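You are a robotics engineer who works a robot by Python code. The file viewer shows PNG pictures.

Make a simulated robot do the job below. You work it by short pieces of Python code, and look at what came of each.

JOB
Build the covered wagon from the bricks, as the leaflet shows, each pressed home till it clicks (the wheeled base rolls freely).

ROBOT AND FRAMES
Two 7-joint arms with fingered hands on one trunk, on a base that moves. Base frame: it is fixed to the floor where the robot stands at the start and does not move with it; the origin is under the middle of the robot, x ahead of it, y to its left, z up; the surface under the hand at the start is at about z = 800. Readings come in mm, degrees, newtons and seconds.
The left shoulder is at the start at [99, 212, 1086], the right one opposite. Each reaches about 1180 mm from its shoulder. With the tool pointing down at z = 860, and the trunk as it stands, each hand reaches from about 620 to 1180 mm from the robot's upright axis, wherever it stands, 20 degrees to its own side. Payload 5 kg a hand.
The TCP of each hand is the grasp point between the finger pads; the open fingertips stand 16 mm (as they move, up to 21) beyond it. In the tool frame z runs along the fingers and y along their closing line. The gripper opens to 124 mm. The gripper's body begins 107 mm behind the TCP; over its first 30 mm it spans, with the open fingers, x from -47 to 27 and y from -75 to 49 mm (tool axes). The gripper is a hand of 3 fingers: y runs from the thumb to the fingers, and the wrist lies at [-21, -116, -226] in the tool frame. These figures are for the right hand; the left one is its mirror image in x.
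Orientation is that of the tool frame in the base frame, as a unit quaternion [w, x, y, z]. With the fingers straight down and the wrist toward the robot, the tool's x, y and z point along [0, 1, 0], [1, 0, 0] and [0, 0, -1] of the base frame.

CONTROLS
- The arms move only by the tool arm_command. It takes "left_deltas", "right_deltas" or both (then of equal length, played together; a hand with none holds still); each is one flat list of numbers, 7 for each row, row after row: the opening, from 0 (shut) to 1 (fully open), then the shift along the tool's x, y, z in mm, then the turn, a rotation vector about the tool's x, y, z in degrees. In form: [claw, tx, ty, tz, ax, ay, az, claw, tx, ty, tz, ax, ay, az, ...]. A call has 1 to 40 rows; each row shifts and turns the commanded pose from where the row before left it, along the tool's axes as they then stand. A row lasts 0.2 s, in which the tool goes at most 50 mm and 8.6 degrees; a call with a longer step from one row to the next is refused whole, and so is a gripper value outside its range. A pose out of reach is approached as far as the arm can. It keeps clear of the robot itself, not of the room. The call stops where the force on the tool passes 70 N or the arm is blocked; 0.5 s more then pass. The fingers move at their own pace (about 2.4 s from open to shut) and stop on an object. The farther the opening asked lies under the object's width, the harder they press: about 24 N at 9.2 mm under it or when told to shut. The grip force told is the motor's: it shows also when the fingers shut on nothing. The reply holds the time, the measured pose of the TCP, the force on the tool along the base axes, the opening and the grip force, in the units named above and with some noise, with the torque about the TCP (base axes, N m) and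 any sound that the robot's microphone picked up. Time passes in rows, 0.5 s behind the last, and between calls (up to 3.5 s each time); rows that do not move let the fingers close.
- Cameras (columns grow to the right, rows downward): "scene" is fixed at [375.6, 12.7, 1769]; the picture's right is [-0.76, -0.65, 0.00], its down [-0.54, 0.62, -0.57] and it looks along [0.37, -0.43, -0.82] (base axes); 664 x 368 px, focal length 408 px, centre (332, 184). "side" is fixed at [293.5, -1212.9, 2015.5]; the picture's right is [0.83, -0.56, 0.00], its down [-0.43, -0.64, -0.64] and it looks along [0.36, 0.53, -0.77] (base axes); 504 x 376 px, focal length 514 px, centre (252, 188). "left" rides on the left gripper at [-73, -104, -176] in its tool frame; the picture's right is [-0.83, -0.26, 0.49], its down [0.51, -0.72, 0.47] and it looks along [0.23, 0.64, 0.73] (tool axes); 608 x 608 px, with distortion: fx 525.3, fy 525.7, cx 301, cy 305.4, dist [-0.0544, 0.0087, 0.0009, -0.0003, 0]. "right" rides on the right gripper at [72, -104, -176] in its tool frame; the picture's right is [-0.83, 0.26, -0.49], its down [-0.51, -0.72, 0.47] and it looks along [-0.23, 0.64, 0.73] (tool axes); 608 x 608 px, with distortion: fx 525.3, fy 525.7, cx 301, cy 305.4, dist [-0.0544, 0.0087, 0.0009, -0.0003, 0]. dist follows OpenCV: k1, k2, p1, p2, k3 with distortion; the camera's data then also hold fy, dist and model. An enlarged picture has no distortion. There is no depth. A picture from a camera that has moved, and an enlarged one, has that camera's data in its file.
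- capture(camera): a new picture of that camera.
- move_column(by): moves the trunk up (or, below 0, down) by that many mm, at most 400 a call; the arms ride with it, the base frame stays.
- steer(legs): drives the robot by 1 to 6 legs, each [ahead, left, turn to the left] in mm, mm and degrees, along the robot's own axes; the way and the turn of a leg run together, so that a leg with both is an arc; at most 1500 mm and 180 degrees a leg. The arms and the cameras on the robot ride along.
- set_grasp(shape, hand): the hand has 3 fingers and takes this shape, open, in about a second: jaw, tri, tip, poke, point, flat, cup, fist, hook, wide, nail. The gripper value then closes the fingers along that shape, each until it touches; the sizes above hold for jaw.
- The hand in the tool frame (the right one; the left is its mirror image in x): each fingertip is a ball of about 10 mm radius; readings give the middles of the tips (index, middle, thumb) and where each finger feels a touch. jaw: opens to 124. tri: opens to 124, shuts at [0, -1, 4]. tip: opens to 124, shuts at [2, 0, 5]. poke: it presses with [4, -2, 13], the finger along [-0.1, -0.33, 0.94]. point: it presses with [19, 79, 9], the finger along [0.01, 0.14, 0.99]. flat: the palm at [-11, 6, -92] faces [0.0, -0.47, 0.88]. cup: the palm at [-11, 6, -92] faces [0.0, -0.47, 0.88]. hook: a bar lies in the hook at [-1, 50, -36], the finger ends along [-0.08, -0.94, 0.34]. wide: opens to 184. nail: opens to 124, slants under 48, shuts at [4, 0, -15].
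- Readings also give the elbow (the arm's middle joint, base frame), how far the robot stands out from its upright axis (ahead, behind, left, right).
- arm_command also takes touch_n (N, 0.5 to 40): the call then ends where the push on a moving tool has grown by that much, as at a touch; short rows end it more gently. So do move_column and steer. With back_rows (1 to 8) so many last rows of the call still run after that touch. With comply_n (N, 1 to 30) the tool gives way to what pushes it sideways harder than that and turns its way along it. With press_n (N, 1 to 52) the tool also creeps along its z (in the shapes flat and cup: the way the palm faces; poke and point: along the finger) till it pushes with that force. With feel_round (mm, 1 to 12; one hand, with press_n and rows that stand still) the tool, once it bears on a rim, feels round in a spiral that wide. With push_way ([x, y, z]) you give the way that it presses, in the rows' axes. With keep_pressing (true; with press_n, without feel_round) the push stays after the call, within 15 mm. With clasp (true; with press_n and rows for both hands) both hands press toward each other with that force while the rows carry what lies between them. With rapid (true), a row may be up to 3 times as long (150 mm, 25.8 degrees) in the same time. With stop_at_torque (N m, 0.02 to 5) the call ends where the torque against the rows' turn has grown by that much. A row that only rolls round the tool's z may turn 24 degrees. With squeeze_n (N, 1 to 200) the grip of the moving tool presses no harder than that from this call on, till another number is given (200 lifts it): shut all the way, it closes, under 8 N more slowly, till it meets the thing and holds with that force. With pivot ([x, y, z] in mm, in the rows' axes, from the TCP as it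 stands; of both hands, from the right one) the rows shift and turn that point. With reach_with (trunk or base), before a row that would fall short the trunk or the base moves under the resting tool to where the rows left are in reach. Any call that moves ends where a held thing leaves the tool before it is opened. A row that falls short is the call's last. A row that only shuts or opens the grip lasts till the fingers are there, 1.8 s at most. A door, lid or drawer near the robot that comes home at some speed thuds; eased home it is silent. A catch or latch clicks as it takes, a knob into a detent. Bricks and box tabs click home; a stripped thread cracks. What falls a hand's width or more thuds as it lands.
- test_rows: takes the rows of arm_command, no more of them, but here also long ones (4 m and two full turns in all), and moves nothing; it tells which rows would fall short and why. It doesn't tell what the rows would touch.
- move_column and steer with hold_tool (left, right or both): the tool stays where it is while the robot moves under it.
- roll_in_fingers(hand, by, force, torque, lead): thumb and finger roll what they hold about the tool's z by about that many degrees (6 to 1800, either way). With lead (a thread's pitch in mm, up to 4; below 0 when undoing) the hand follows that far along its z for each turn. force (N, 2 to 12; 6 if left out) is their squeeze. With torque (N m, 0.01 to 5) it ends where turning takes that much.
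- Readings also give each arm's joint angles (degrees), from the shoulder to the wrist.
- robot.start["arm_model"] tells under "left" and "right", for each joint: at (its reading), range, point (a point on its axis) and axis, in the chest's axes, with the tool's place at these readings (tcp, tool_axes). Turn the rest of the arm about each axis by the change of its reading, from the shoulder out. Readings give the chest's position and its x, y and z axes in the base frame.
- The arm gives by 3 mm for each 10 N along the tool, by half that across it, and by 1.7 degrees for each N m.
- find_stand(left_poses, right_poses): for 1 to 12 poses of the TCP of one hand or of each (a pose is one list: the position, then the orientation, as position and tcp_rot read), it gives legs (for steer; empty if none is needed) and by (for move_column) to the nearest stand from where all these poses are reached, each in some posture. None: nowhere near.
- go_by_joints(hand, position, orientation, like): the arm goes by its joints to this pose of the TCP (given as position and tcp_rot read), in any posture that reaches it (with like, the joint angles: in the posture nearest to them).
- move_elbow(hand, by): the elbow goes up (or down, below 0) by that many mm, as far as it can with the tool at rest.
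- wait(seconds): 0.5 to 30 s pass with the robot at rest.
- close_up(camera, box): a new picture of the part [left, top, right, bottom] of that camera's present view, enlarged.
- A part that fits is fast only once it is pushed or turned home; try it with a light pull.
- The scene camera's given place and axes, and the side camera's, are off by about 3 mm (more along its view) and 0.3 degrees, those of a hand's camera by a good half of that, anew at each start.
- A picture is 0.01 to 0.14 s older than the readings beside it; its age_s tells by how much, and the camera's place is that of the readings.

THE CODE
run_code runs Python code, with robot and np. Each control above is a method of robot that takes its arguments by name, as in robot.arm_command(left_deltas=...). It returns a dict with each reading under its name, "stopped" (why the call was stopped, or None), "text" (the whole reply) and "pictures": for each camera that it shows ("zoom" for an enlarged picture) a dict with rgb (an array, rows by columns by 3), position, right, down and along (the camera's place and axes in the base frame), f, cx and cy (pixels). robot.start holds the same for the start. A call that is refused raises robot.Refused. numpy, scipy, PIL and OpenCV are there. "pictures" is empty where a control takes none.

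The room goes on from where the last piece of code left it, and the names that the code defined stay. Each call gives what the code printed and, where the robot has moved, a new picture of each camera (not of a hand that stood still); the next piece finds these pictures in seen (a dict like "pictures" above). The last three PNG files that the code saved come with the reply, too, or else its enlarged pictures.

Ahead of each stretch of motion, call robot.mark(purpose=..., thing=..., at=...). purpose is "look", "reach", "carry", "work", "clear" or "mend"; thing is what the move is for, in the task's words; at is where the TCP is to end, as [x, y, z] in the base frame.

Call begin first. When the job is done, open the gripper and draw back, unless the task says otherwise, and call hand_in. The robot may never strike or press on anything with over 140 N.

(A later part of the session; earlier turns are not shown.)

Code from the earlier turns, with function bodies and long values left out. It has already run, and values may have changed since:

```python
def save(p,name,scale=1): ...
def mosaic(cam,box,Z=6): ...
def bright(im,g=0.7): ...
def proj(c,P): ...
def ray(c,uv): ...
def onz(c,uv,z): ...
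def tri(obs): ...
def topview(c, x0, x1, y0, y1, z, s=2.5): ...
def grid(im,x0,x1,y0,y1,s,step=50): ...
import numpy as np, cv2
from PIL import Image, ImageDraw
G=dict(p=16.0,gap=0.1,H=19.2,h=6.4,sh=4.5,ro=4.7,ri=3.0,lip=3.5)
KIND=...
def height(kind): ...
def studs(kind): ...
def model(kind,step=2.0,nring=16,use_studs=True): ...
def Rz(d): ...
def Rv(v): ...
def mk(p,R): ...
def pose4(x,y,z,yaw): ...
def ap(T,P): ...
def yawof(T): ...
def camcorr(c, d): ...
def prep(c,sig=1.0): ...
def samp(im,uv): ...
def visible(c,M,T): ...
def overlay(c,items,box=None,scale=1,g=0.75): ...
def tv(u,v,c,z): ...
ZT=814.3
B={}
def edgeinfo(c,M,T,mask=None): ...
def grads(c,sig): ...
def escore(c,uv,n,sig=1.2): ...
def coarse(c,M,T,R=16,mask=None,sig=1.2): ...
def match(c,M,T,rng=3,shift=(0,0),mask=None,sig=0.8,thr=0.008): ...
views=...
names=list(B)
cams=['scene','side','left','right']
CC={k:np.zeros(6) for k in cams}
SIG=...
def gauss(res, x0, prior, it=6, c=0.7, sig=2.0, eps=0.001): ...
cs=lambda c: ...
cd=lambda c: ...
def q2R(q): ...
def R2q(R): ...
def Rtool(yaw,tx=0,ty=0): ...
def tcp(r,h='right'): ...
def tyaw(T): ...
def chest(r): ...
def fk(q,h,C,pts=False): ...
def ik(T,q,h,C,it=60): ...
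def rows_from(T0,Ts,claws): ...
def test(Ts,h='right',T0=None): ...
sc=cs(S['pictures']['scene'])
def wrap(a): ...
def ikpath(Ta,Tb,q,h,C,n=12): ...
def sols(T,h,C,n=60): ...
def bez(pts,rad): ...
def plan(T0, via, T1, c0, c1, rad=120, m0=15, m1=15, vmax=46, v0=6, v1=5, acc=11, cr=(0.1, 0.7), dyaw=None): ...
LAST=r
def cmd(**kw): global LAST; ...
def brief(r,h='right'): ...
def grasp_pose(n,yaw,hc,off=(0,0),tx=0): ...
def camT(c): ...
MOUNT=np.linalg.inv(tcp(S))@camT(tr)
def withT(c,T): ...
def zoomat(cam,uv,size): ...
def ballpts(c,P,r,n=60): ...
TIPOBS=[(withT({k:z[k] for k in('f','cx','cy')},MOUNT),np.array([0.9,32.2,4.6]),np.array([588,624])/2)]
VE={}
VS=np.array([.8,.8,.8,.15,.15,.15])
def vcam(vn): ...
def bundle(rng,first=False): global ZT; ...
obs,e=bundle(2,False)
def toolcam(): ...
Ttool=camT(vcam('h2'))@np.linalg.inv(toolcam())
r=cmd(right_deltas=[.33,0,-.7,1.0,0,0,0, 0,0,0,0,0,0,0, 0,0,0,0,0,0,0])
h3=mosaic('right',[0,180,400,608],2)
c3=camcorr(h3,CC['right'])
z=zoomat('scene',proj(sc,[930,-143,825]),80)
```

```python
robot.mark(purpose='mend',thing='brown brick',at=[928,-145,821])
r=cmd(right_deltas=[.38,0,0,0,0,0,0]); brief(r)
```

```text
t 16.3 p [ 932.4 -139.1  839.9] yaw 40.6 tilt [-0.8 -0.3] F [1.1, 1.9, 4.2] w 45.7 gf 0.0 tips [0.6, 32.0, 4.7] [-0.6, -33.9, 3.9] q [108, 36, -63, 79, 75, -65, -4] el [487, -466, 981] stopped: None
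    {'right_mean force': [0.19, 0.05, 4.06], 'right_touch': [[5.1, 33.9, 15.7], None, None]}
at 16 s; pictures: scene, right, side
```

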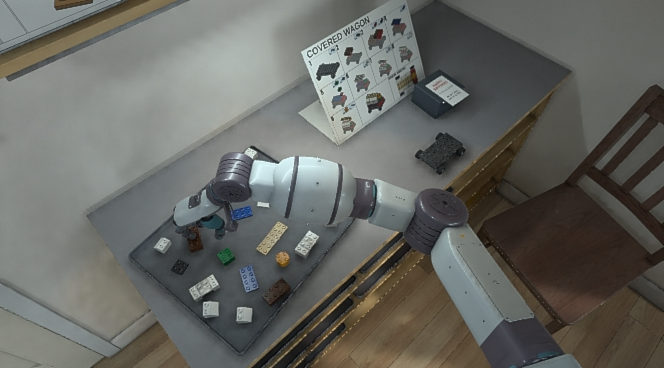

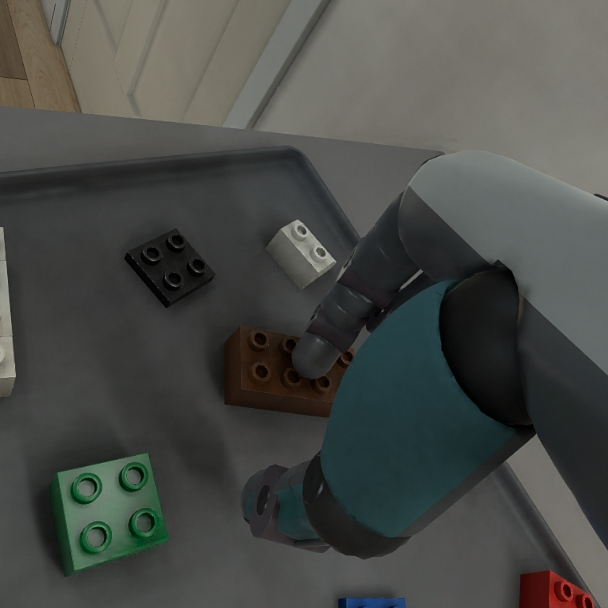

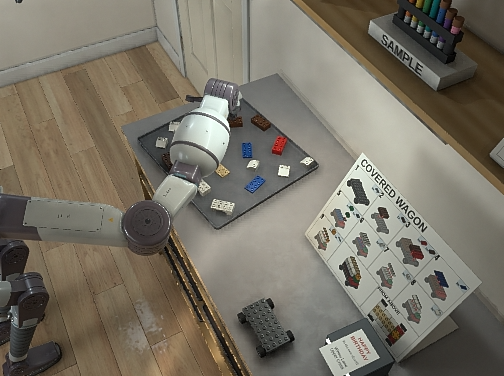

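```python
G.update(H=19.2,h=6.35,lip=7.05,gap=0.23)
for n in B:
    if n!='base': B[n][1][2]=ZT-0.52
ZF=ZT-0.52
src6=r'''
_MC={}
def model2(kind):
    if kind not in _MC:
        M=model(kind,1.6,20); M['P'][:,2]=np.maximum(M['P'][:,2],0.52); _MC[kind]=M
    return _MC[kind]
def planes(kind,sh=0.35):
    nx,ny,_=KIND[kind]; H=height(kind); a=nx*8-G['gap']-sh; b=ny*8-G['gap']-sh
    if kind=='round': pl=[(np.cos(t),np.sin(t),0,a*.97) for t in np.arange(12)*np.pi/6]
    else: pl=[(1,0,0,a),(-1,0,0,a),(0,1,0,b),(0,-1,0,b)]
    pl+=[(0,0,1,H-sh),(0,0,-1,0.6)]
    if kind=='slope':
        n=np.array([0,-(H-G['lip']),b+sh]); n/=np.linalg.norm(n); pl.append((*n,n[2]*H-sh))
    return np.array(pl,float)
def occ_convex(P,C,kind,T):
    Ti=np.linalg.inv(T); p=ap(Ti,P); d=ap(Ti,C)-p; pl=planes(kind)
    num=pl[:,3]-p@pl[:,:3].T; den=d@pl[:,:3].T; den=np.where(np.abs(den)<1e-9,1e-9,den); t=num/den
    t0=np.max(np.where(den<0,t,0),1); t1=np.min(np.where(den>0,t,1),1)
    return t0<t1
def occ_caps(P,C,caps):
    d=C-P; L=np.linalg.norm(d,axis=1); d=d/L[:,None]; o=np.zeros(len(P),bool)
    for a,b,r in caps:
        n=int(np.linalg.norm(b-a)/(r*.5))+2
        for q in np.linspace(a,b,n):
            v=q-P; t=np.clip(np.sum(v*d,1),0,L); o|=np.linalg.norm(v-t[:,None]*d,axis=1)<r
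    return o
def handcaps(r,fingers_only=False):
    T=tcp(r); ti,tm,tt=[np.array(v,float) for v in r['right_fingertips']]; A=lambda p:ap(T,p)
    i1=ti+[0,15,-17]; i2=np.array([3,.55*ti[1]+32,-42]); t1=tt+[0,-2,-24]; t2=np.array([0,.35*tt[1]-33,-72])
    c=[(A(ti),A(i1),11.5),(A(i1),A(i2),14),(A(tt),A(t1),12),(A(t1),A(t1),16),(A(t1),A(t2),13)]
    if fingers_only: return c
    c+=[(A(i2),A([8,42,-100]),14),(A(t2),A([-3,-55,-125]),24),(A(tm),A([-15,17,-38]),13),(A([-15,17,-38]),A([-16,42,-55]),13),(A([-16,42,-55]),A([-16,42,-100]),13),
        (A([-5,25,-115]),A([-10,-80,-175]),34),(A([-21,-116,-226]),A([-21,-116,-226]),62),(A([72,-104,-176]),A([20,-100,-190]),22)]
    return c
HP=np.array([(445,280),(398,296),(353,343),(326,398),(316,453),(298,480),(302,532),(350,565),(402,557),(530,434),(640,600),(640,200),(470,148),(423,158),(398,200),(402,250)],np.float32)
def handmask(c,P):
    Q=P-c['position']; z=Q@c['along']; uv=np.stack([301+525.3*(Q@c['right'])/z,305.4+525.7*(Q@c['down'])/z],1)
    return np.array([cv2.pointPolygonTest(HP,(float(u),float(v)),False)>=0 for u,v in uv])
def bodymodel(parts):
    o={k:[] for k in('P','T','N1','N2','tag')}
    for kind,T in parts:
        M=model2(kind); o['P'].append(ap(T,M['P'])); o['tag'].append(M['tag'])
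        for k in('T','N1','N2'): o[k].append(M[k]@T[:3,:3].T)
    return {k:np.concatenate(v) for k,v in o.items()}
def dT(d): return mk(d[:3],Rv(d[3:6]))
def vismask(c,bd,T,bodies,Ts,hand):
    M=bd['M']; v=visible(c,M,T); i=np.where(v)[0]; P=ap(T,M['P'][i]); o=np.zeros(len(i),bool)
    if len(i)==0: return v
    for b2,T2 in zip(bodies,Ts):
        for kind,Tl_ in b2['parts']: o|=occ_convex(P,c['position'],kind,T2@Tl_)
    if hand is not None:
        if c.get('cam')=='right': o|=handmask(c,P)|occ_caps(P,c['position'],handcaps(hand,True))
        else: o|=occ_caps(P,c['position'],handcaps(hand))
    v[i[o]]=False; return v
def body(parts,T,sig): return dict(parts=parts,T=T,sig=np.array(sig,float),M=bodymodel(parts))
PLANAR=[5,5,.05,.02,.02,8]; FIXED=[.15,.15,.05,.02,.02,.1]
def fit(vs,bodies,hand=None,R=(10,),rngs=(3,2.5,2),verbose=True):
    # vs: cameras with 'sig'; returns body poses and corrected cameras
    nb=len(bodies); x=np.zeros(6*(nb+len(vs))); sg=np.concatenate([b['sig'] for b in bodies]+[c['sig'] for c in vs])
    for c in vs: grads(c,0.8); grads(c,1.2)
    un=lambda x:([b['T']@dT(x[6*j:6*j+6]) for j,b in enumerate(bodies)],[camcorr(c,x[6*(nb+j):][:6]) for j,c in enumerate(vs)])
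    sched=[(3,r_) for r_ in R]+[(r_,0) for r_ in rngs]
    for rg,Rc in sched:
        Ts,cs_=un(x); obs=[]
        for a,c in enumerate(cs_):
            for j,b in enumerate(bodies):
                m=vismask(c,b,Ts[j],bodies,Ts,hand)
                if m.sum()<15: continue
                sh=coarse(c,b['M'],Ts[j],Rc,m)[0] if Rc else (0,0)
                i,uv,nr,w=match(c,b['M'],Ts[j],rg,sh,m); s=w>0
                if s.sum()>5: obs.append((a,j,b['M']['P'][i[s]],uv[s],nr[s],w[s],m.sum()))
        W=np.concatenate([o[5] for o in obs])
        def res(x,detail=False):
            Ts,cs_=un(x); out=[np.sum((proj(cs_[a],ap(Ts[j],P))-uv)*nr,1) for a,j,P,uv,nr,w,_ in obs]
            return out if detail else (np.concatenate(out),W)
        x,sd=gauss(res,x,lambda x:x/sg,it=2)
    Ts,cs_=un(x); e=res(x,True)
    if verbose: print('  fit:',' | '.join('%s/%d %d%% of %d'%(vs[o[0]].get('cam'),o[1],100*np.sum(np.abs(ee)<.8)/o[6],o[6]) for o,ee in zip(obs,e)))
    return Ts,cs_,x,sd
def show(cs_,bodies,Ts,hand,name='a.png',size=640,g=.6,boxes=None):
    ims=[]
    for a,c in enumerate(cs_):
        ms_=[vismask(c,b,T,bodies,Ts,hand) for b,T in zip(bodies,Ts)]
        uv=np.concatenate([proj(c,ap(T,b['M']['P'][m])) for b,T,m in zip(bodies,Ts,ms_)])
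        h,w=c['rgb'].shape[:2]
        if len(uv)<3: box=[0,0,w,h]
        else: box=[max(0,int(uv[:,0].min()-25)),max(0,int(uv[:,1].min()-35)),min(w,int(uv[:,0].max()+25)),min(h,int(uv[:,1].max()+25))]
        s=size/max(box[2]-box[0],box[3]-box[1]); im=Image.fromarray(bright(np.asarray(c['rgb'])[box[1]:box[3],box[0]:box[2]],g))
        im=im.resize((int(im.width*s),int(im.height*s)),Image.BICUBIC); d=ImageDraw.Draw(im)
        for u,v in (uv-np.array(box[:2])+.5)*s-.5: d.point([u,v],fill=(255,0,255)); d.point([u+1,v],fill=(255,0,255))
        ims.append(im)
    o=Image.new('RGB',(sum(i.width for i in ims),max(i.height for i in ims))); x=0
    for i in ims: o.paste(i,(x,0)); x+=i.width
    o.save(name)
def look(cam,P=None,size=None,uv=None):
    c0=robot.capture(camera=cam)['pictures'][cam]
    if uv is None: uv=proj(camcorr(c0,CC[cam]),np.array(P,float))
    if size is None: size={'scene':111,'side':84,'right':304}[cam]
    c=camcorr(zoomat(cam,uv,size),CC[cam]); c['cam']=cam
    c['sig']=VS if cam=='right' else np.array([.3,.3,.3,.01,.01,.01]); return c
def xyzyaw(T): return np.array([*T[:3,3],yawof(T)])
'''
open('lib6.py','w').write(src6); exec(src6)
vs=[look('right',uv=(220,400),size=380),look('scene',[940,-120,820])]
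Q=onz(camcorr(seen['right'],CC['right']),np.array([(260,338),(260,371),(322,383),(291,376)]),ZF+23.3)
d=Q[2]-Q[1]; d/=np.linalg.norm(d); m=(Q[0]+Q[1])/2+24*d; print(m,np.degrees(np.arctan2(d[1],d[0])))
I4=np.eye(4)
bod=[body([('b24',I4)],pose4(m[0],m[1],ZF,np.degrees(np.arctan2(d[1],d[0]))),PLANAR)]+[body([(B[n][0],I4)],pose4(*B[n][1]),FIXED) for n in('green','black','slF')]
Ts,cs_,x,sd=fit(vs,bod,LAST); print(xyzyaw(Ts[0]).round(2),x[-12:].round(2)); show(cs_,bod,Ts,LAST,size=800)
```

```text
[ 955.98371059 -119.52229853  828.28130431] -29.046600652714492
  fit: right/0 90% of 300 | right/1 76% of 284 | right/2 91% of 292 | right/3 88% of 220 | scene/0 81% of 343 | scene/1 84% of 284 | scene/2 83% of 251 | scene/3 95% of 252
[ 958.66 -118.88  804.97  -27.54] [ 0.9  -0.97  0.58 -0.04  0.14 -0.04  0.09  0.    0.   -0.    0.   -0.  ]
at 16 s; pictures: a.png
```

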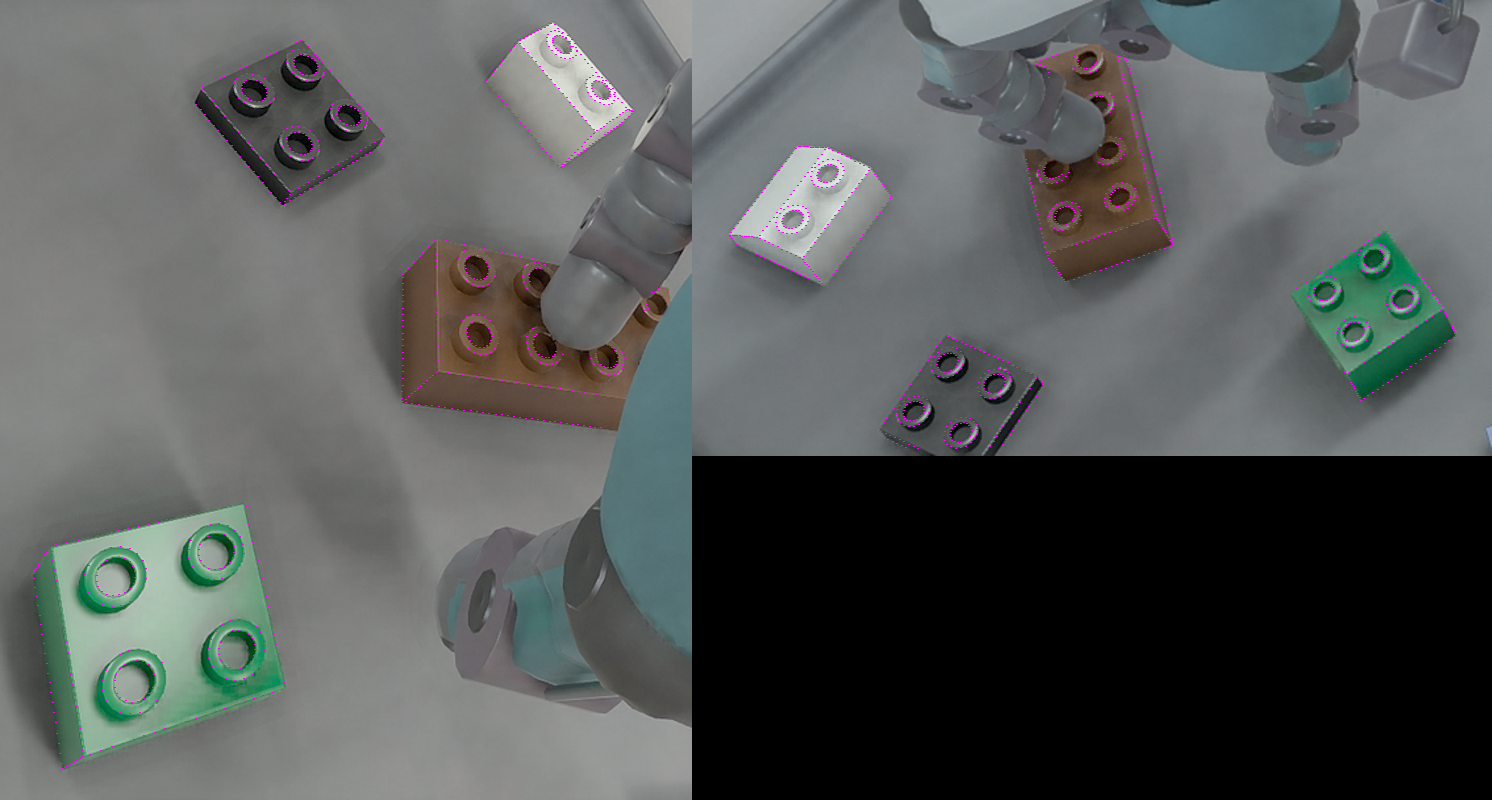

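```python
B['brownB'][1]=xyzyaw(Ts[0])
for vn in views:
    if 'brownB' in views[vn][2]: views[vn][2].remove('brownB')
MID=np.array([0.6,-1.2,4.3])
Tg=grasp_pose('brownB',B['brownB'][1][3]+90,11.8)
T0=tcp(LAST); Th=mk(Tg[:3,3]+[0,0,28],Tg[:3,:3])
Ts_,cl=plan(T0,[T0[:3,3]+[0,0,16],Th[:3,3]+[0,0,8]],Th,.38,.38,rad=12,m0=8,m1=4,acc=6)
r=cmd(right_deltas=rows_from(T0,Ts_,cl)); brief(r); print(Th[:3,3])
T0=tcp(LAST); Ts_,cl=plan(T0,[],Tg,.38,.38,v1=3,acc=5)
r=cmd(right_deltas=rows_from(T0,Ts_,cl)); brief(r); print(Tg[:3,3])
```

```text
t 18.6 p [ 956.8 -119.4  840.1] yaw 62.9 tilt [0.1 0.3] F [-3.2, -1.1, 8.7] w 45.6 gf 0.1 tips [0.8, 30.2, 3.7] [-0.6, -33.9, 3.9] q [110, 28, -60, 61, 88, -72, -36] el [526, -407, 986] stopped: None
    {'right_touch': [[-1.2, 33.1, 12.6], None, None]}
[ 959.75036487 -118.09221693  849.0701139 ]
t 19.8 p [ 961.6 -115.8  835.3] yaw 62.3 tilt [-2.2 -0.3] F [0.8, -0.8, 31.4] w 47.2 gf 0.0 tips [-0.2, 33.5, 4.5] [-0.6, -33.9, 3.9] q [109, 28, -60, 62, 89, -69, -37] el [525, -406, 979] stopped: None
    {'right_touch': [[3.4, 35.9, 11.2], None, None]}
[ 959.75036487 -118.09221693  821.0701139 ]
at 20 s; pictures: scene, right, left, side
```

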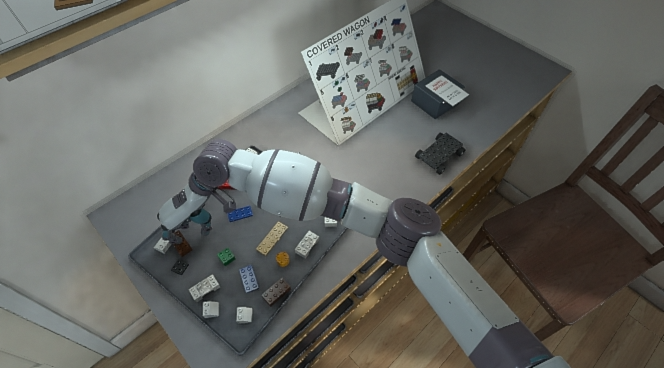

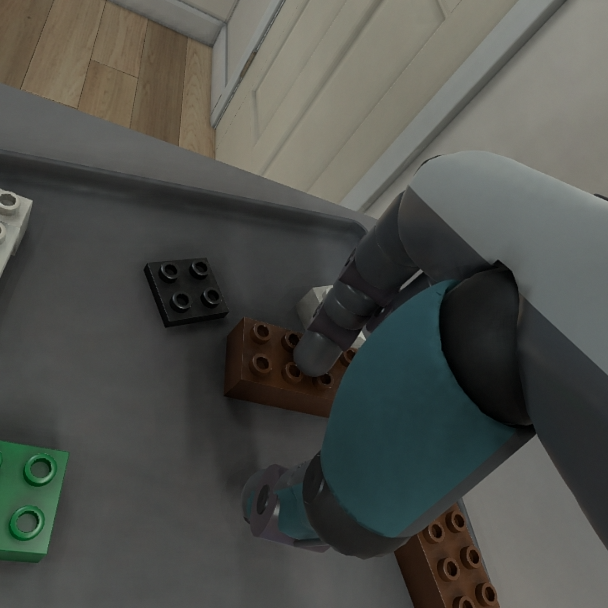

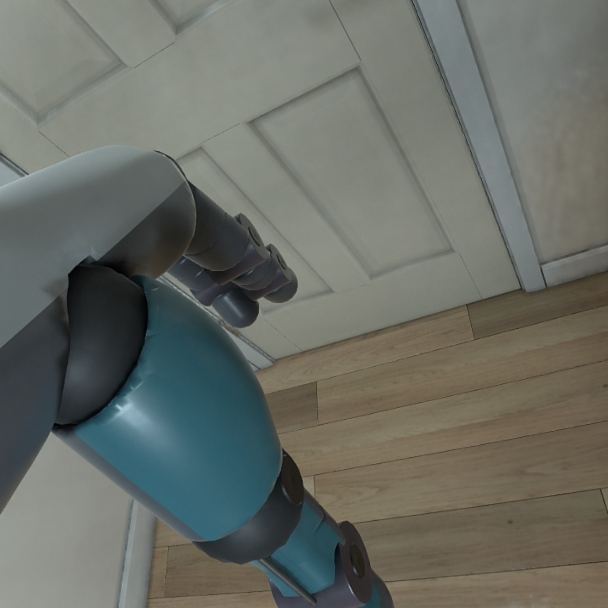

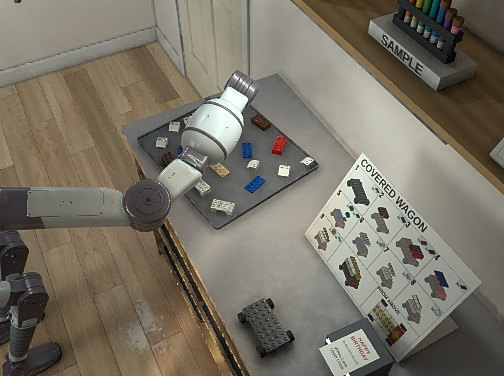

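```python
r=cmd(right_deltas=[v for dz in(8,12,14,11,5) for v in [.38,0,0,-dz,0,0,0]]); brief(r)
```

```text
t 21.2 p [ 960.8 -119.7  866.4] yaw 62.3 tilt [0.5 0. ] F [-0.1, -0.4, -0.1] w 43.7 gf 0.0 tips [1.0, 32.5, 6.4] [-0.6, -33.9, 3.9] q [112, 27, -60, 61, 88, -73, -35] el [528, -402, 1000] stopped: None
at 21 s; pictures: scene, right, left, side
```

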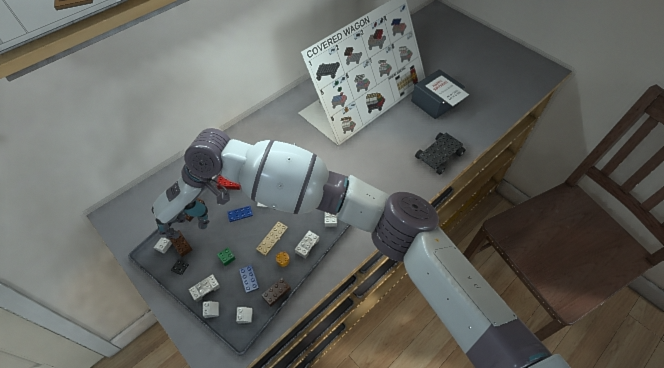

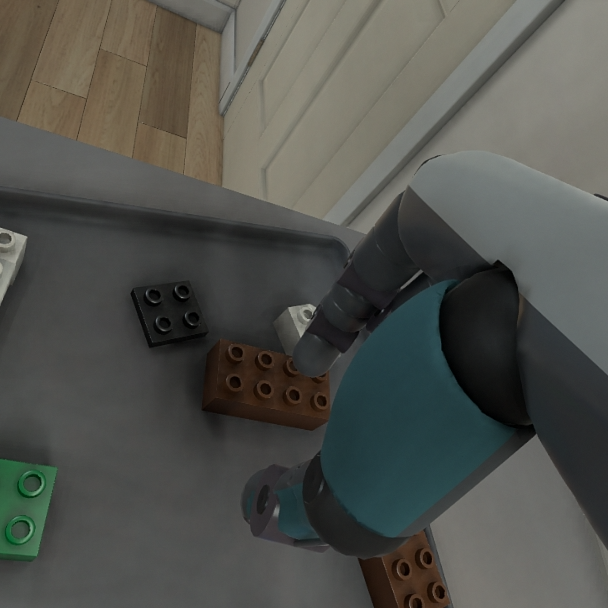

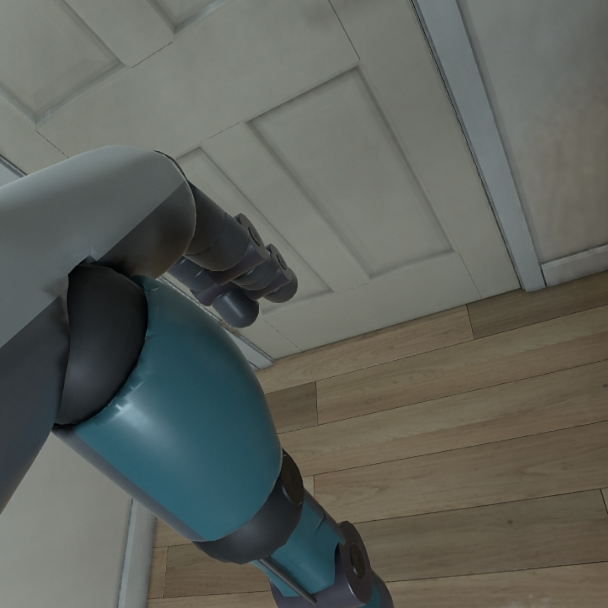

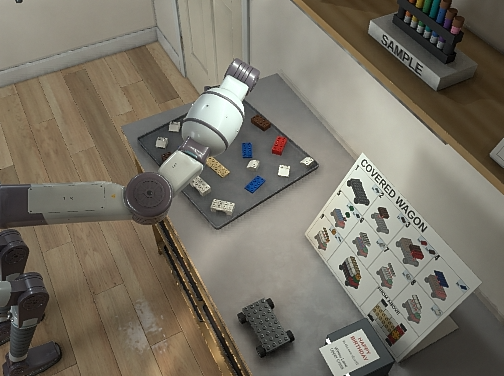

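```python
CMD=mk(tcp(LAST)[:3,3],Rtool(tyaw(tcp(LAST))))
vs=[look('right',uv=(220,380),size=380),look('scene',[950,-90,820])]
Q=onz(camcorr(seen['right'],CC['right']),np.array([(236,351),(235,381),(321,399),(293,394)]),ZF+23.3)
d=Q[2]-Q[1]; d/=np.linalg.norm(d); m=(Q[0]+Q[1])/2+24*d
bod=[body([('b24',I4)],pose4(m[0],m[1],ZF,np.degrees(np.arctan2(d[1],d[0]))),PLANAR),body([('b22',I4)],pose4(*B['green'][1]),FIXED)]+[body([(B[n][0],I4)],pose4(*B[n][1]),PLANAR) for n in('black','slF')]
Ts,cs_,x,sd=fit(vs,bod,LAST); 
for T in Ts: print(xyzyaw(T).round(2))
print(B['black'],B['slF'],x[-12:].round(2)); show(cs_,bod,Ts,LAST,size=800)
```

```text
fit: right/0 95% of 410 | right/1 53% of 63 | right/2 91% of 292 | right/3 95% of 62 | scene/0 94% of 356 | scene/1 91% of 284 | scene/2 89% of 292 | scene/3 94% of 239
[976.21 -87.42 804.98  -9.65]
[ 857.22 -140.19  804.98 -100.35]
[927.61 -46.29 804.98 -73.05]
[1009.38  -54.61  804.98  105.95]
['p22', array([927.64351584, -46.29553208, 804.98130431, -73.07224143])] ['slope', array([1009.39351618,  -54.62167109,  804.98130431,  105.94847015])] [ 0.62  0.42  0.11 -0.    0.05 -0.08  0.07  0.03  0.   -0.    0.   -0.  ]
at 21 s; pictures: a.png
```

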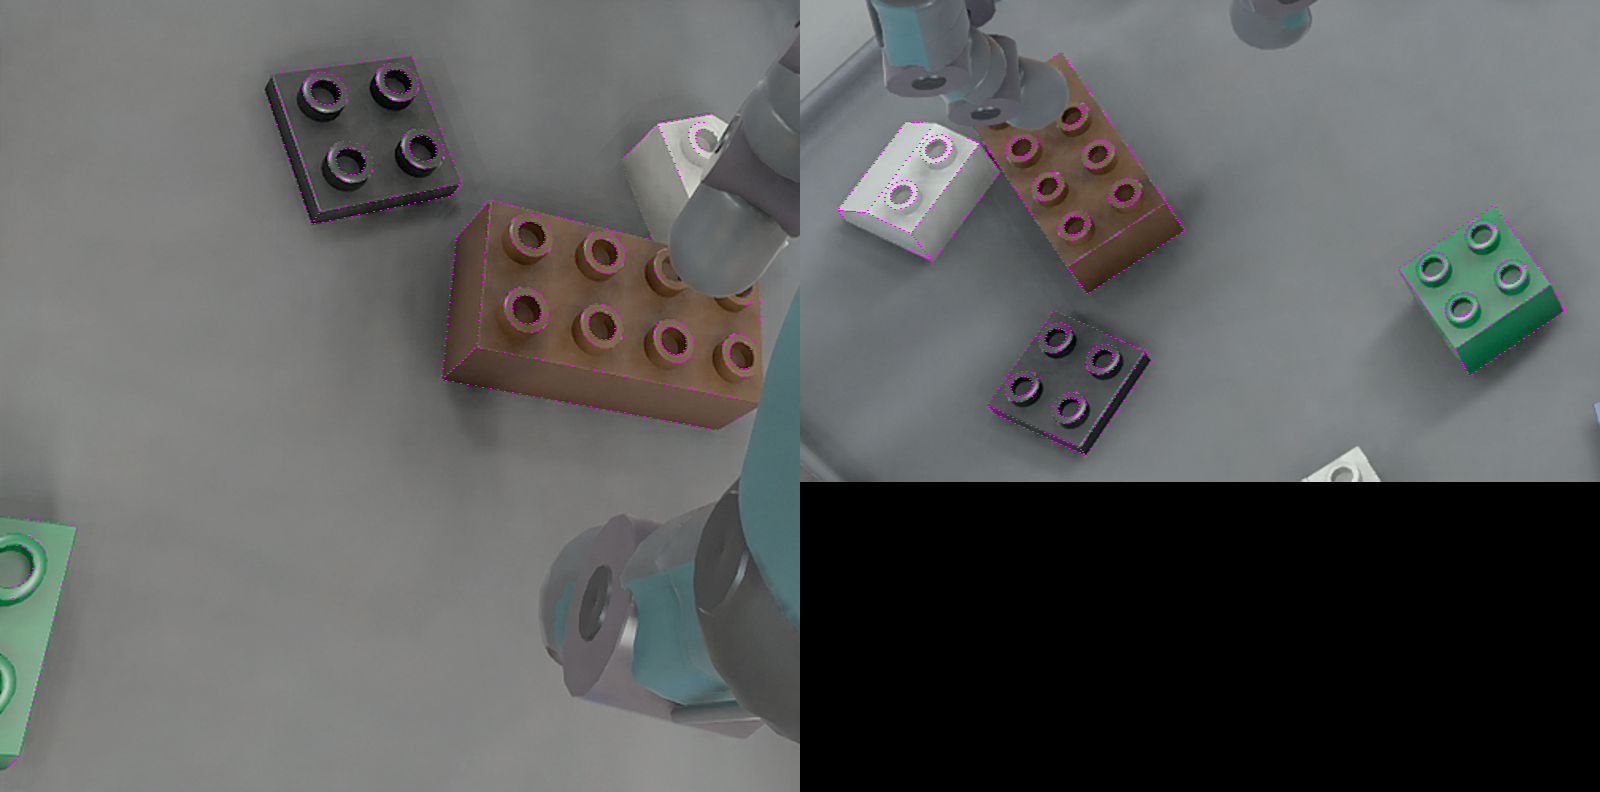

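```python
B['brownB'][1]=xyzyaw(Ts[0])
INTRAY=[n for n in B if n!='base']
def go(Ts_,cl,**kw):
    global CMD
    r=cmd(right_deltas=rows_from(CMD,Ts_,cl),**kw); CMD=Ts_[-1].copy(); global CLAW; CLAW=cl[-1]; return r
def dist_convex(P,kind,T):
    p=ap(np.linalg.inv(T),P); nx,ny,_=KIND[kind]; H=height(kind)+G['sh']
    d=np.maximum(np.abs(p-[0,0,H/2])-[nx*8,ny*8,H/2],0); return np.linalg.norm(d,axis=1)
# tray rim centre line from the top view
RIM=np.array([(1051,17),(1077,-434),(682,-457),(655,-4)],float)+[-.7,1]
def dist_rim(P):
    o=[]
    for i in range(4):
        a,b=RIM[i],RIM[(i+1)%4]; t=np.clip((P[:,:2]-a)@(b-a)/((b-a)@(b-a)),0,1); d=np.linalg.norm(P[:,:2]-a-t[:,None]*(b-a),axis=1)
        o.append(np.hypot(np.maximum(d-3.5,0),np.maximum(P[:,2]-815.5,0)))
    return np.min(o,0)
def clearance(n,Tg,w):
    ti=np.array([.8,w/2+9.3,4.5]); tt=np.array([.5,-w/2-11.6,3.8])
    P=ap(Tg,[ti,ti+[0,8,-9],ti+[0,15,-17],tt,tt+[0,-2,-12],tt+[0,-2,-24]]); rr=np.array([10.5,11.5,14,10.5,11.5,16])
    o={m:float((dist_convex(P,B[m][0],pose4(*B[m][1]))-rr).min()) for m in INTRAY if m!=n}; o['rim']=float((dist_rim(P)-rr).min())
    return [(k,round(v,1)) for k,v in sorted(o.items(),key=lambda t:t[1])[:2]]
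Tg=grasp_pose('brownB',B['brownB'][1][3],11.8); print(clearance('brownB',Tg,76))
Th=mk(Tg[:3,3]+[0,0,30],Tg[:3,:3])
Ts_,cl=plan(CMD,[Th[:3,3]+[0,0,14]],Th,.38,76/124,rad=12,m0=0,m1=4)
print(robot.test_rows(right_deltas=rows_from(CMD,Ts_+[Tg],cl+[cl[-1]]))['text'])
r=go(Ts_,cl); brief(r); print(Th[:3,3])
```

```text
[('black', 5.5), ('rim', 9.2)]
every row is in reach
right fingertips at the last pose, as now bent (base frame): [[1010.0, -93.0, 813.0], [971.0, -100.0, 877.0], [944.0, -83.0, 816.0]]
t 24.5 p [977.3 -87.6 849.5] yaw -9.5 tilt [ 0.1 -0.3] F [0.1, -0.7, -0.8] w 74.7 gf 0.1 tips [-0.6, 47.5, 5.6] [-0.1, -47.7, 3.9] q [114, 25, -71, 76, 45, -80, 57] el [537, -384, 1006] stopped: None
[977.28849656 -88.20940973 851.08124276]
at 24 s; pictures: scene, right, side
```

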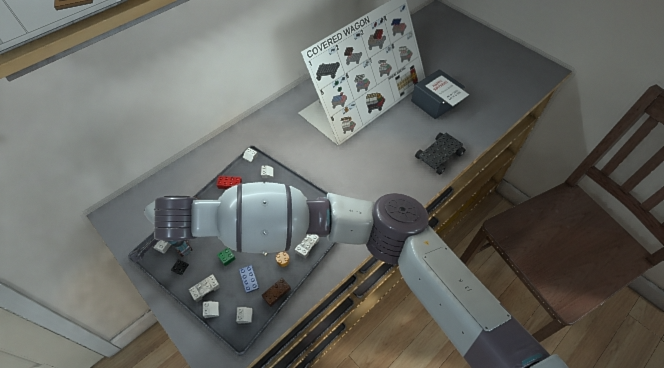

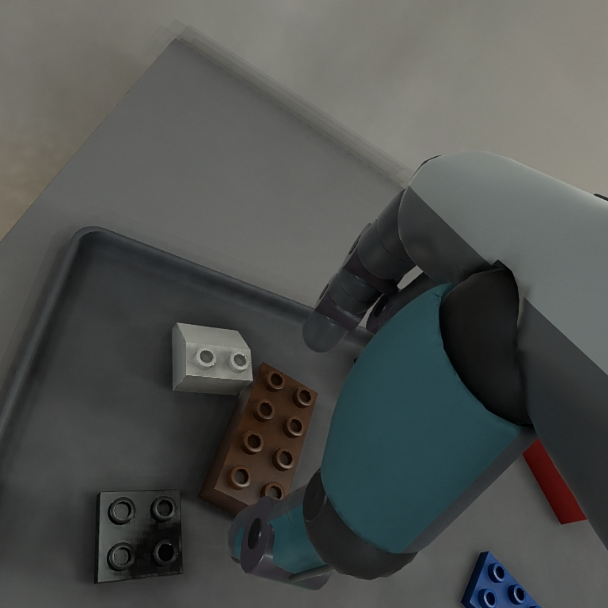

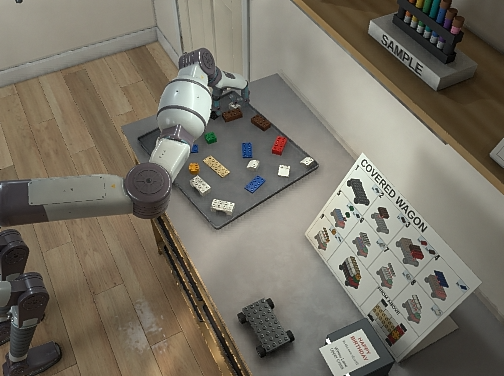

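```python
def tipmid(r): return (np.array(r['right_fingertips'][0])+np.array(r['right_fingertips'][2]))/2
def aim(n,refs=(),pic=True):
    c=look('right',uv=(230,430),size=350)
    near=[m for m in INTRAY if m!=n and np.linalg.norm(B[m][1][:2]-B[n][1][:2])<130]
    bod=[body([(B[n][0],I4)],pose4(*B[n][1]),[1.,1.,.05,.02,.02,2])]+[body([(B[m][0],I4)],pose4(*B[m][1]),[.3,.3,.05,.02,.02,.3]) for m in near]
    Ts,cs_,x,sd=fit([c],bod,LAST,R=(12,),rngs=(3,2))
    Tv=camT(cs_[0])@np.linalg.inv(toolcam())
    print('  brick moved',(xyzyaw(Ts[0])-B[n][1]).round(2),'tool vis-cmd',(Tv[:3,3]-CMD[:3,3]).round(2),round(wrap(tyaw(Tv)-tyaw(CMD)),2))
    B[n][1]=xyzyaw(Ts[0])
    if pic: show(cs_,bod,Ts,LAST,size=700)
    return Tv
def viaVis(Tv,Tg):
    # command that brings the seen tool pose Tv to Tg (position and heading)
    return mk(CMD[:3,3]+Tg[:3,3]-Tv[:3,3],Rz(wrap(tyaw(CMD)-tyaw(Tv)))@Tg[:3,:3])
Tv=aim('brownB'); MID=tipmid(LAST)
Tg=viaVis(Tv,grasp_pose('brownB',B['brownB'][1][3],12.0)); print(Tg[:3,3])
Ts_,cl=plan(CMD,[],Tg,CLAW,CLAW,v1=3,acc=5)
r=go(Ts_,cl,touch_n=8); brief(r)
if not r['stopped'] and abs(r['right_contact_force'][2])<3:
    r=go([CMD]*2,[.46]*2,squeeze_n=10); brief(r)
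```

```text
fit: right/0 88% of 443 | right/2 72% of 268 | right/3 94% of 252
  brick moved [ 0.06 -0.   -0.    0.03] tool vis-cmd [ 0.59 -0.   -1.86] 0.13
[975.82556574 -87.08556998 823.58944318]
t 26.1 p [976.2 -86.3 822. ] yaw -10.0 tilt [ 0.2 -0.3] F [0.0, 0.3, -0.1] w 74.7 gf 0.0 tips [-0.6, 47.5, 5.6] [-0.1, -47.7, 3.9] q [112, 25, -72, 75, 44, -78, 58] el [534, -382, 990] stopped: None
t 27.9 p [976.8 -87.2 825. ] yaw -10.0 tilt [ 0.1 -0.2] F [0.4, 1.7, 6.5] w 56.2 gf 2.1 tips [0.2, 35.9, 5.0] [0.1, -39.2, 2.8] q [112, 25, -72, 76, 44, -78, 58] el [539, -385, 990] stopped: None
    {'right_mean force': [0.19, 0.36, 2.31], 'right_touch': [[0.4, 32.5, 4.2], None, [-0.7, -31.8, 2.8]]}
at 28 s; pictures: scene, right, side, a.png
```

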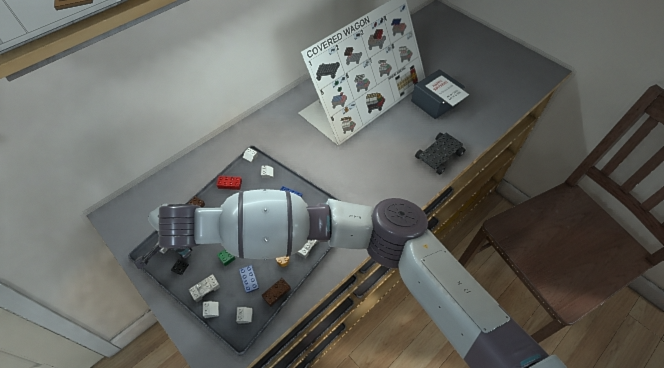

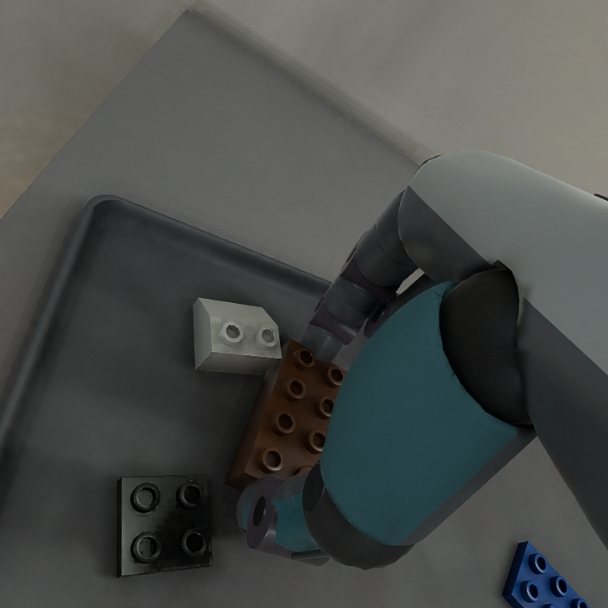

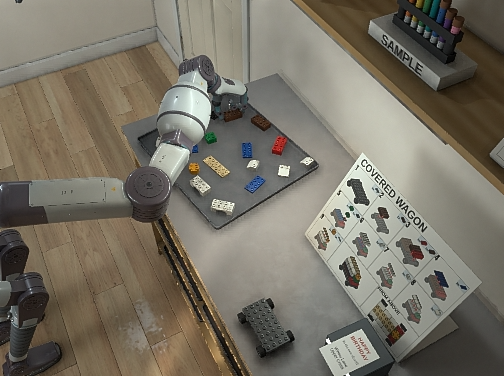

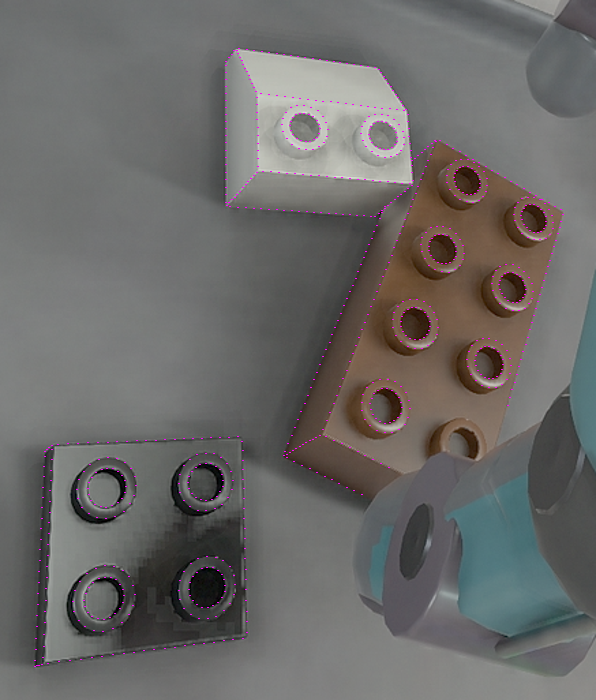

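```python
FREE=[4,4,4,6,6,6]
def inhand(kind,Tguess,extra=(),R=(12,),pic=True):
    c=look('right',uv=(250,440),size=330)
    bod=[body([(kind,I4)],Tguess,FREE)]+list(extra)
    Ts,cs_,x,sd=fit([c],bod,LAST,R=R,rngs=(3,2.5,2))
    Tv=camT(cs_[0])@np.linalg.inv(toolcam()); H=np.linalg.inv(Tv)@Ts[0]
    if pic: show(cs_,bod,Ts,LAST,size=800)
    return H,Ts,Tv
def rep(H):
    # brick pose in the tool frame, tilt as seen with the tool upright
    Z=H[:3,2]; print('  in hand: bottom centre',H[:3,3].round(2),'up',(np.degrees(Z[:2])).round(2),'x-axis heading',np.degrees(np.arctan2(H[1,0],H[0,0])).round(2))
H,Ts,Tv=inhand('b24',pose4(*B['brownB'][1]),[body([(B[m][0],I4)],pose4(*B[m][1]),FIXED) for m in('black','slF')]); rep(H); print(xyzyaw(Ts[0]),Tv[:3,3])
z=zoomat('right',(310,345),102); Image.fromarray(bright(z['rgb'],.6)).save('b.png')
```

```text
fit: right/0 92% of 305 | right/1 76% of 268 | right/2 94% of 252
  in hand: bottom centre [-0.51 -0.57 19.23] up [-0.28  0.27] x-axis heading 90.11
[975.96617577 -86.87056504 805.45697308  -9.99089044] [976.63155338 -86.41050926 824.68990154]
at 28 s; pictures: a.png, b.png
```

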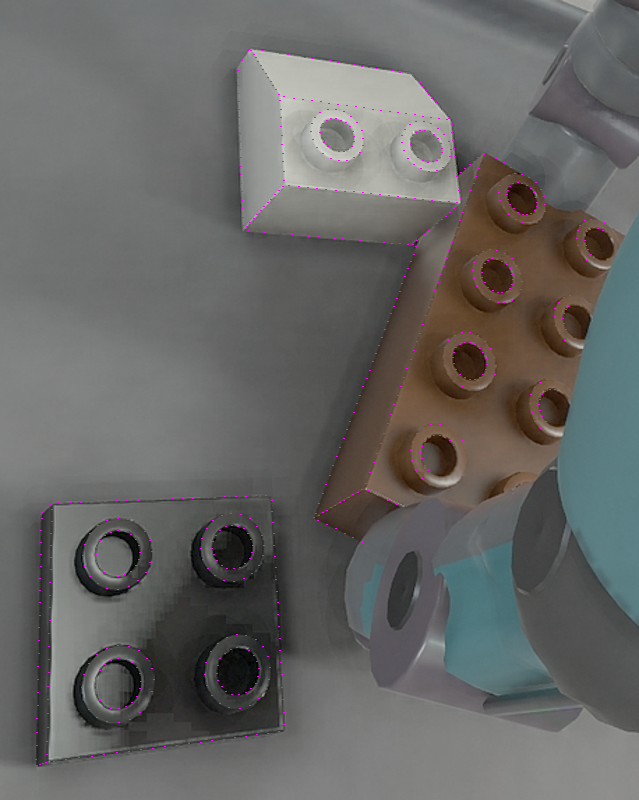

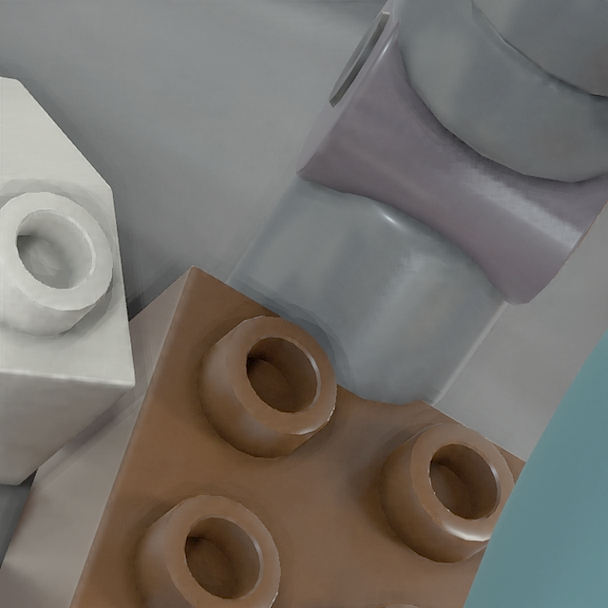

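```python
robot.mark(purpose='carry',thing='brown brick',at=[646,-750,850])
T1=mk(CMD[:3,3]+[0,-3,34],CMD[:3,:3]); Ts_,cl=plan(CMD,[],T1,CLAW,CLAW,v0=4,acc=5)
r=go(Ts_,cl); brief(r)
H,Ts,Tv=inhand('b24',tcp(LAST)@H,[body([(B[m][0],I4)],pose4(*B[m][1]),FIXED) for m in('black','slF')],R=(20,)); rep(H); print(xyzyaw(Ts[0]),Tv[:3,3])
```

```text
t 29.3 p [977.1 -89.9 846. ] yaw -10.0 tilt [ 0.1 -0.2] F [0.2, -0.8, 0.7] w 55.6 gf 0.1 tips [-0.2, 38.4, 5.4] [-0.1, -39.1, 3.9] q [114, 26, -71, 76, 45, -80, 57] el [536, -388, 1004] stopped: stopped in row 5 (right hand): the held thing left the tool; the commanded pose is now the measured one
    {'stopped in row 5 (right hand)': 'the held thing left the tool; the commanded pose is now the measured one'}
  fit: right/0 17% of 245 | right/1 66% of 268 | right/2 90% of 252
  in hand: bottom centre [-3.91 -0.17 16.45] up [-0.44  0.4 ] x-axis heading 90.83
[975.89226187 -94.92383541 829.26958014 -10.76282846] [976.78103673 -91.00768631 845.6980225 ]
at 29 s; pictures: scene, right, side, a.png
```

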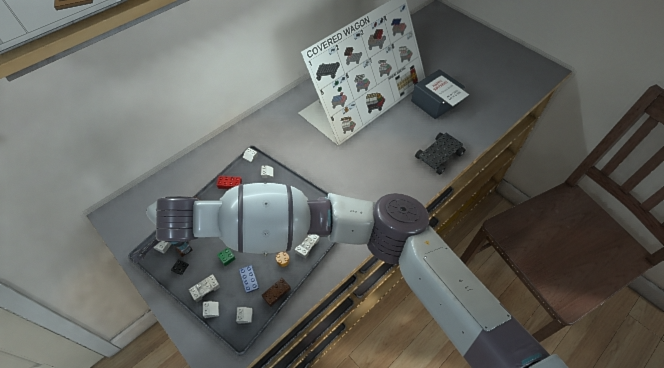

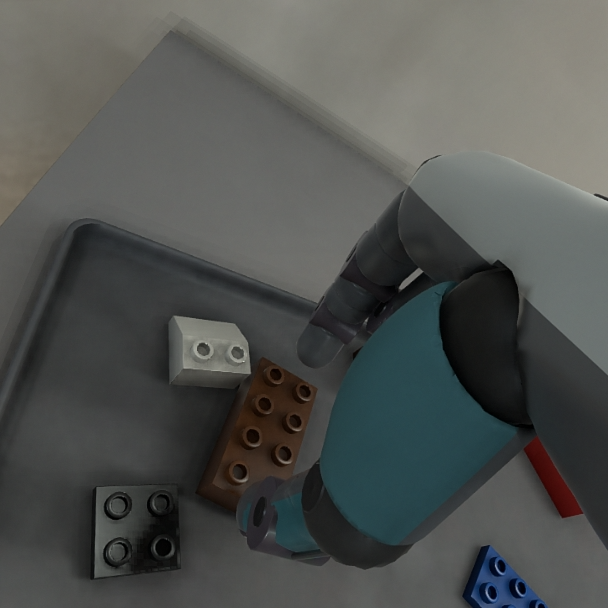

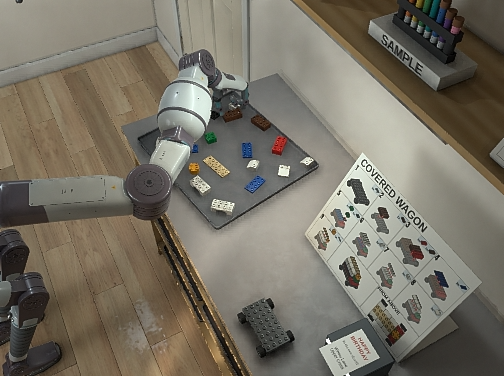

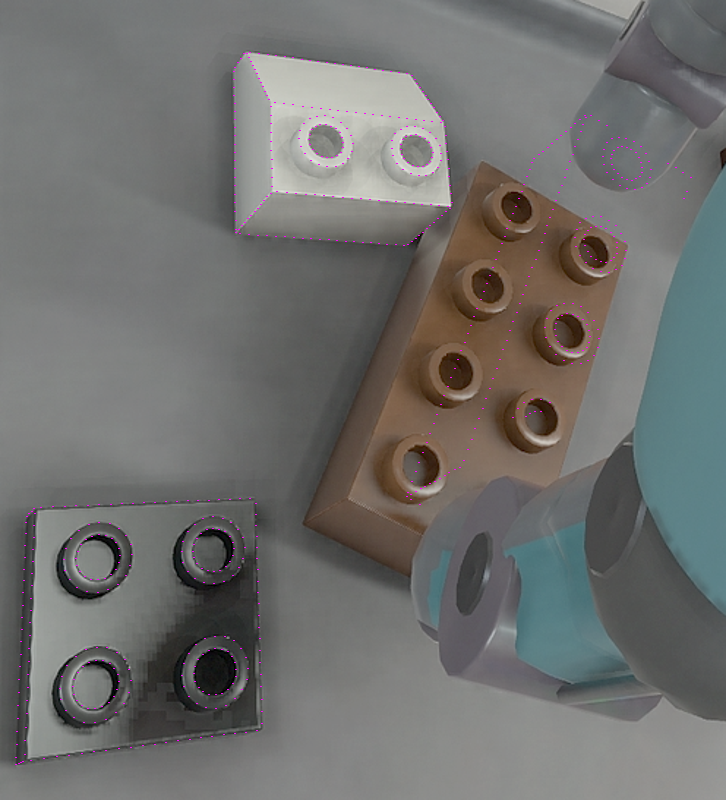

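```python
CMD=mk(tcp(LAST)[:3,3],Rtool(tyaw(tcp(LAST))))
print(LAST['text'][LAST['text'].find('right_position'):])
ct=camcorr(withT(z,MOUNT),CC['right'])
im=Image.fromarray(bright(z['rgb'],.6)).resize((912,912),Image.BICUBIC); d=ImageDraw.Draw(im)
for u,v in proj(ct,ballpts(ct,np.array([0.2,35.9,5.0]),10))*1.5: d.ellipse([u-1.5,v-1.5,u+1.5,v+1.5],fill=(255,0,255))
u,v=proj(ct,np.array([0.4,32.5,4.2]))*1.5; d.ellipse([u-4,v-4,u+4,v+4],fill=(0,255,0))
im.save('a.png')
z2=zoomat('right',(315,345),102); ct=camcorr(withT(z2,MOUNT),CC['right'])
im=Image.fromarray(bright(z2['rgb'],.6)).resize((912,912),Image.BICUBIC); d=ImageDraw.Draw(im)
for u,v in proj(ct,ballpts(ct,np.array(LAST['right_fingertips'][0]),10))*1.5: d.ellipse([u-1.5,v-1.5,u+1.5,v+1.5],fill=(255,0,255))
im.save('b.png')
z3=look('side',[977,-90,850]); save(z3,'c.png',2)
```

```text
right_position: [977.1, -89.9, 846.0]
right_tcp_rot: [0.0, 0.766, 0.643, -0.002]
right_contact_force: [0.2, -0.8, 0.7]
right_ft_torque: [-0.01, 0.0, -0.03]
right_grip_width: 55.6
right_finger_force: 0.1
right_shape: tip
right_fingertips: [[-0.2, 38.4, 5.4], [-13.6, -4.2, -56.9], [-0.1, -39.1, 3.9]]
right_joint angles: [114.1, 25.6, -71.4, 75.9, 45.0, -79.8, 57.3]
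right_elbow: [536.3, -387.5, 1003.8]
right joints allow a turn about the tool's z of: [90.0, -110.0]
trunk travel left (down, up): [-275.0, 288.0]
robot x, y, heading: [-1.8, -2.0, -0.1]
stands out: [1045.0, 297.0, 767.0, 481.0]
chest position: [82.6, 0.8, 1097.8]
chest axes: [[0.8072, 0.0, -0.5902], [0.0, 1.0, 0.0001], [0.5902, -0.0001, 0.8072]]
stopped in row 5 (right hand): the held thing left the tool; the commanded pose is now the measured one
at 29 s; pictures: a.png, b.png, c.png
```

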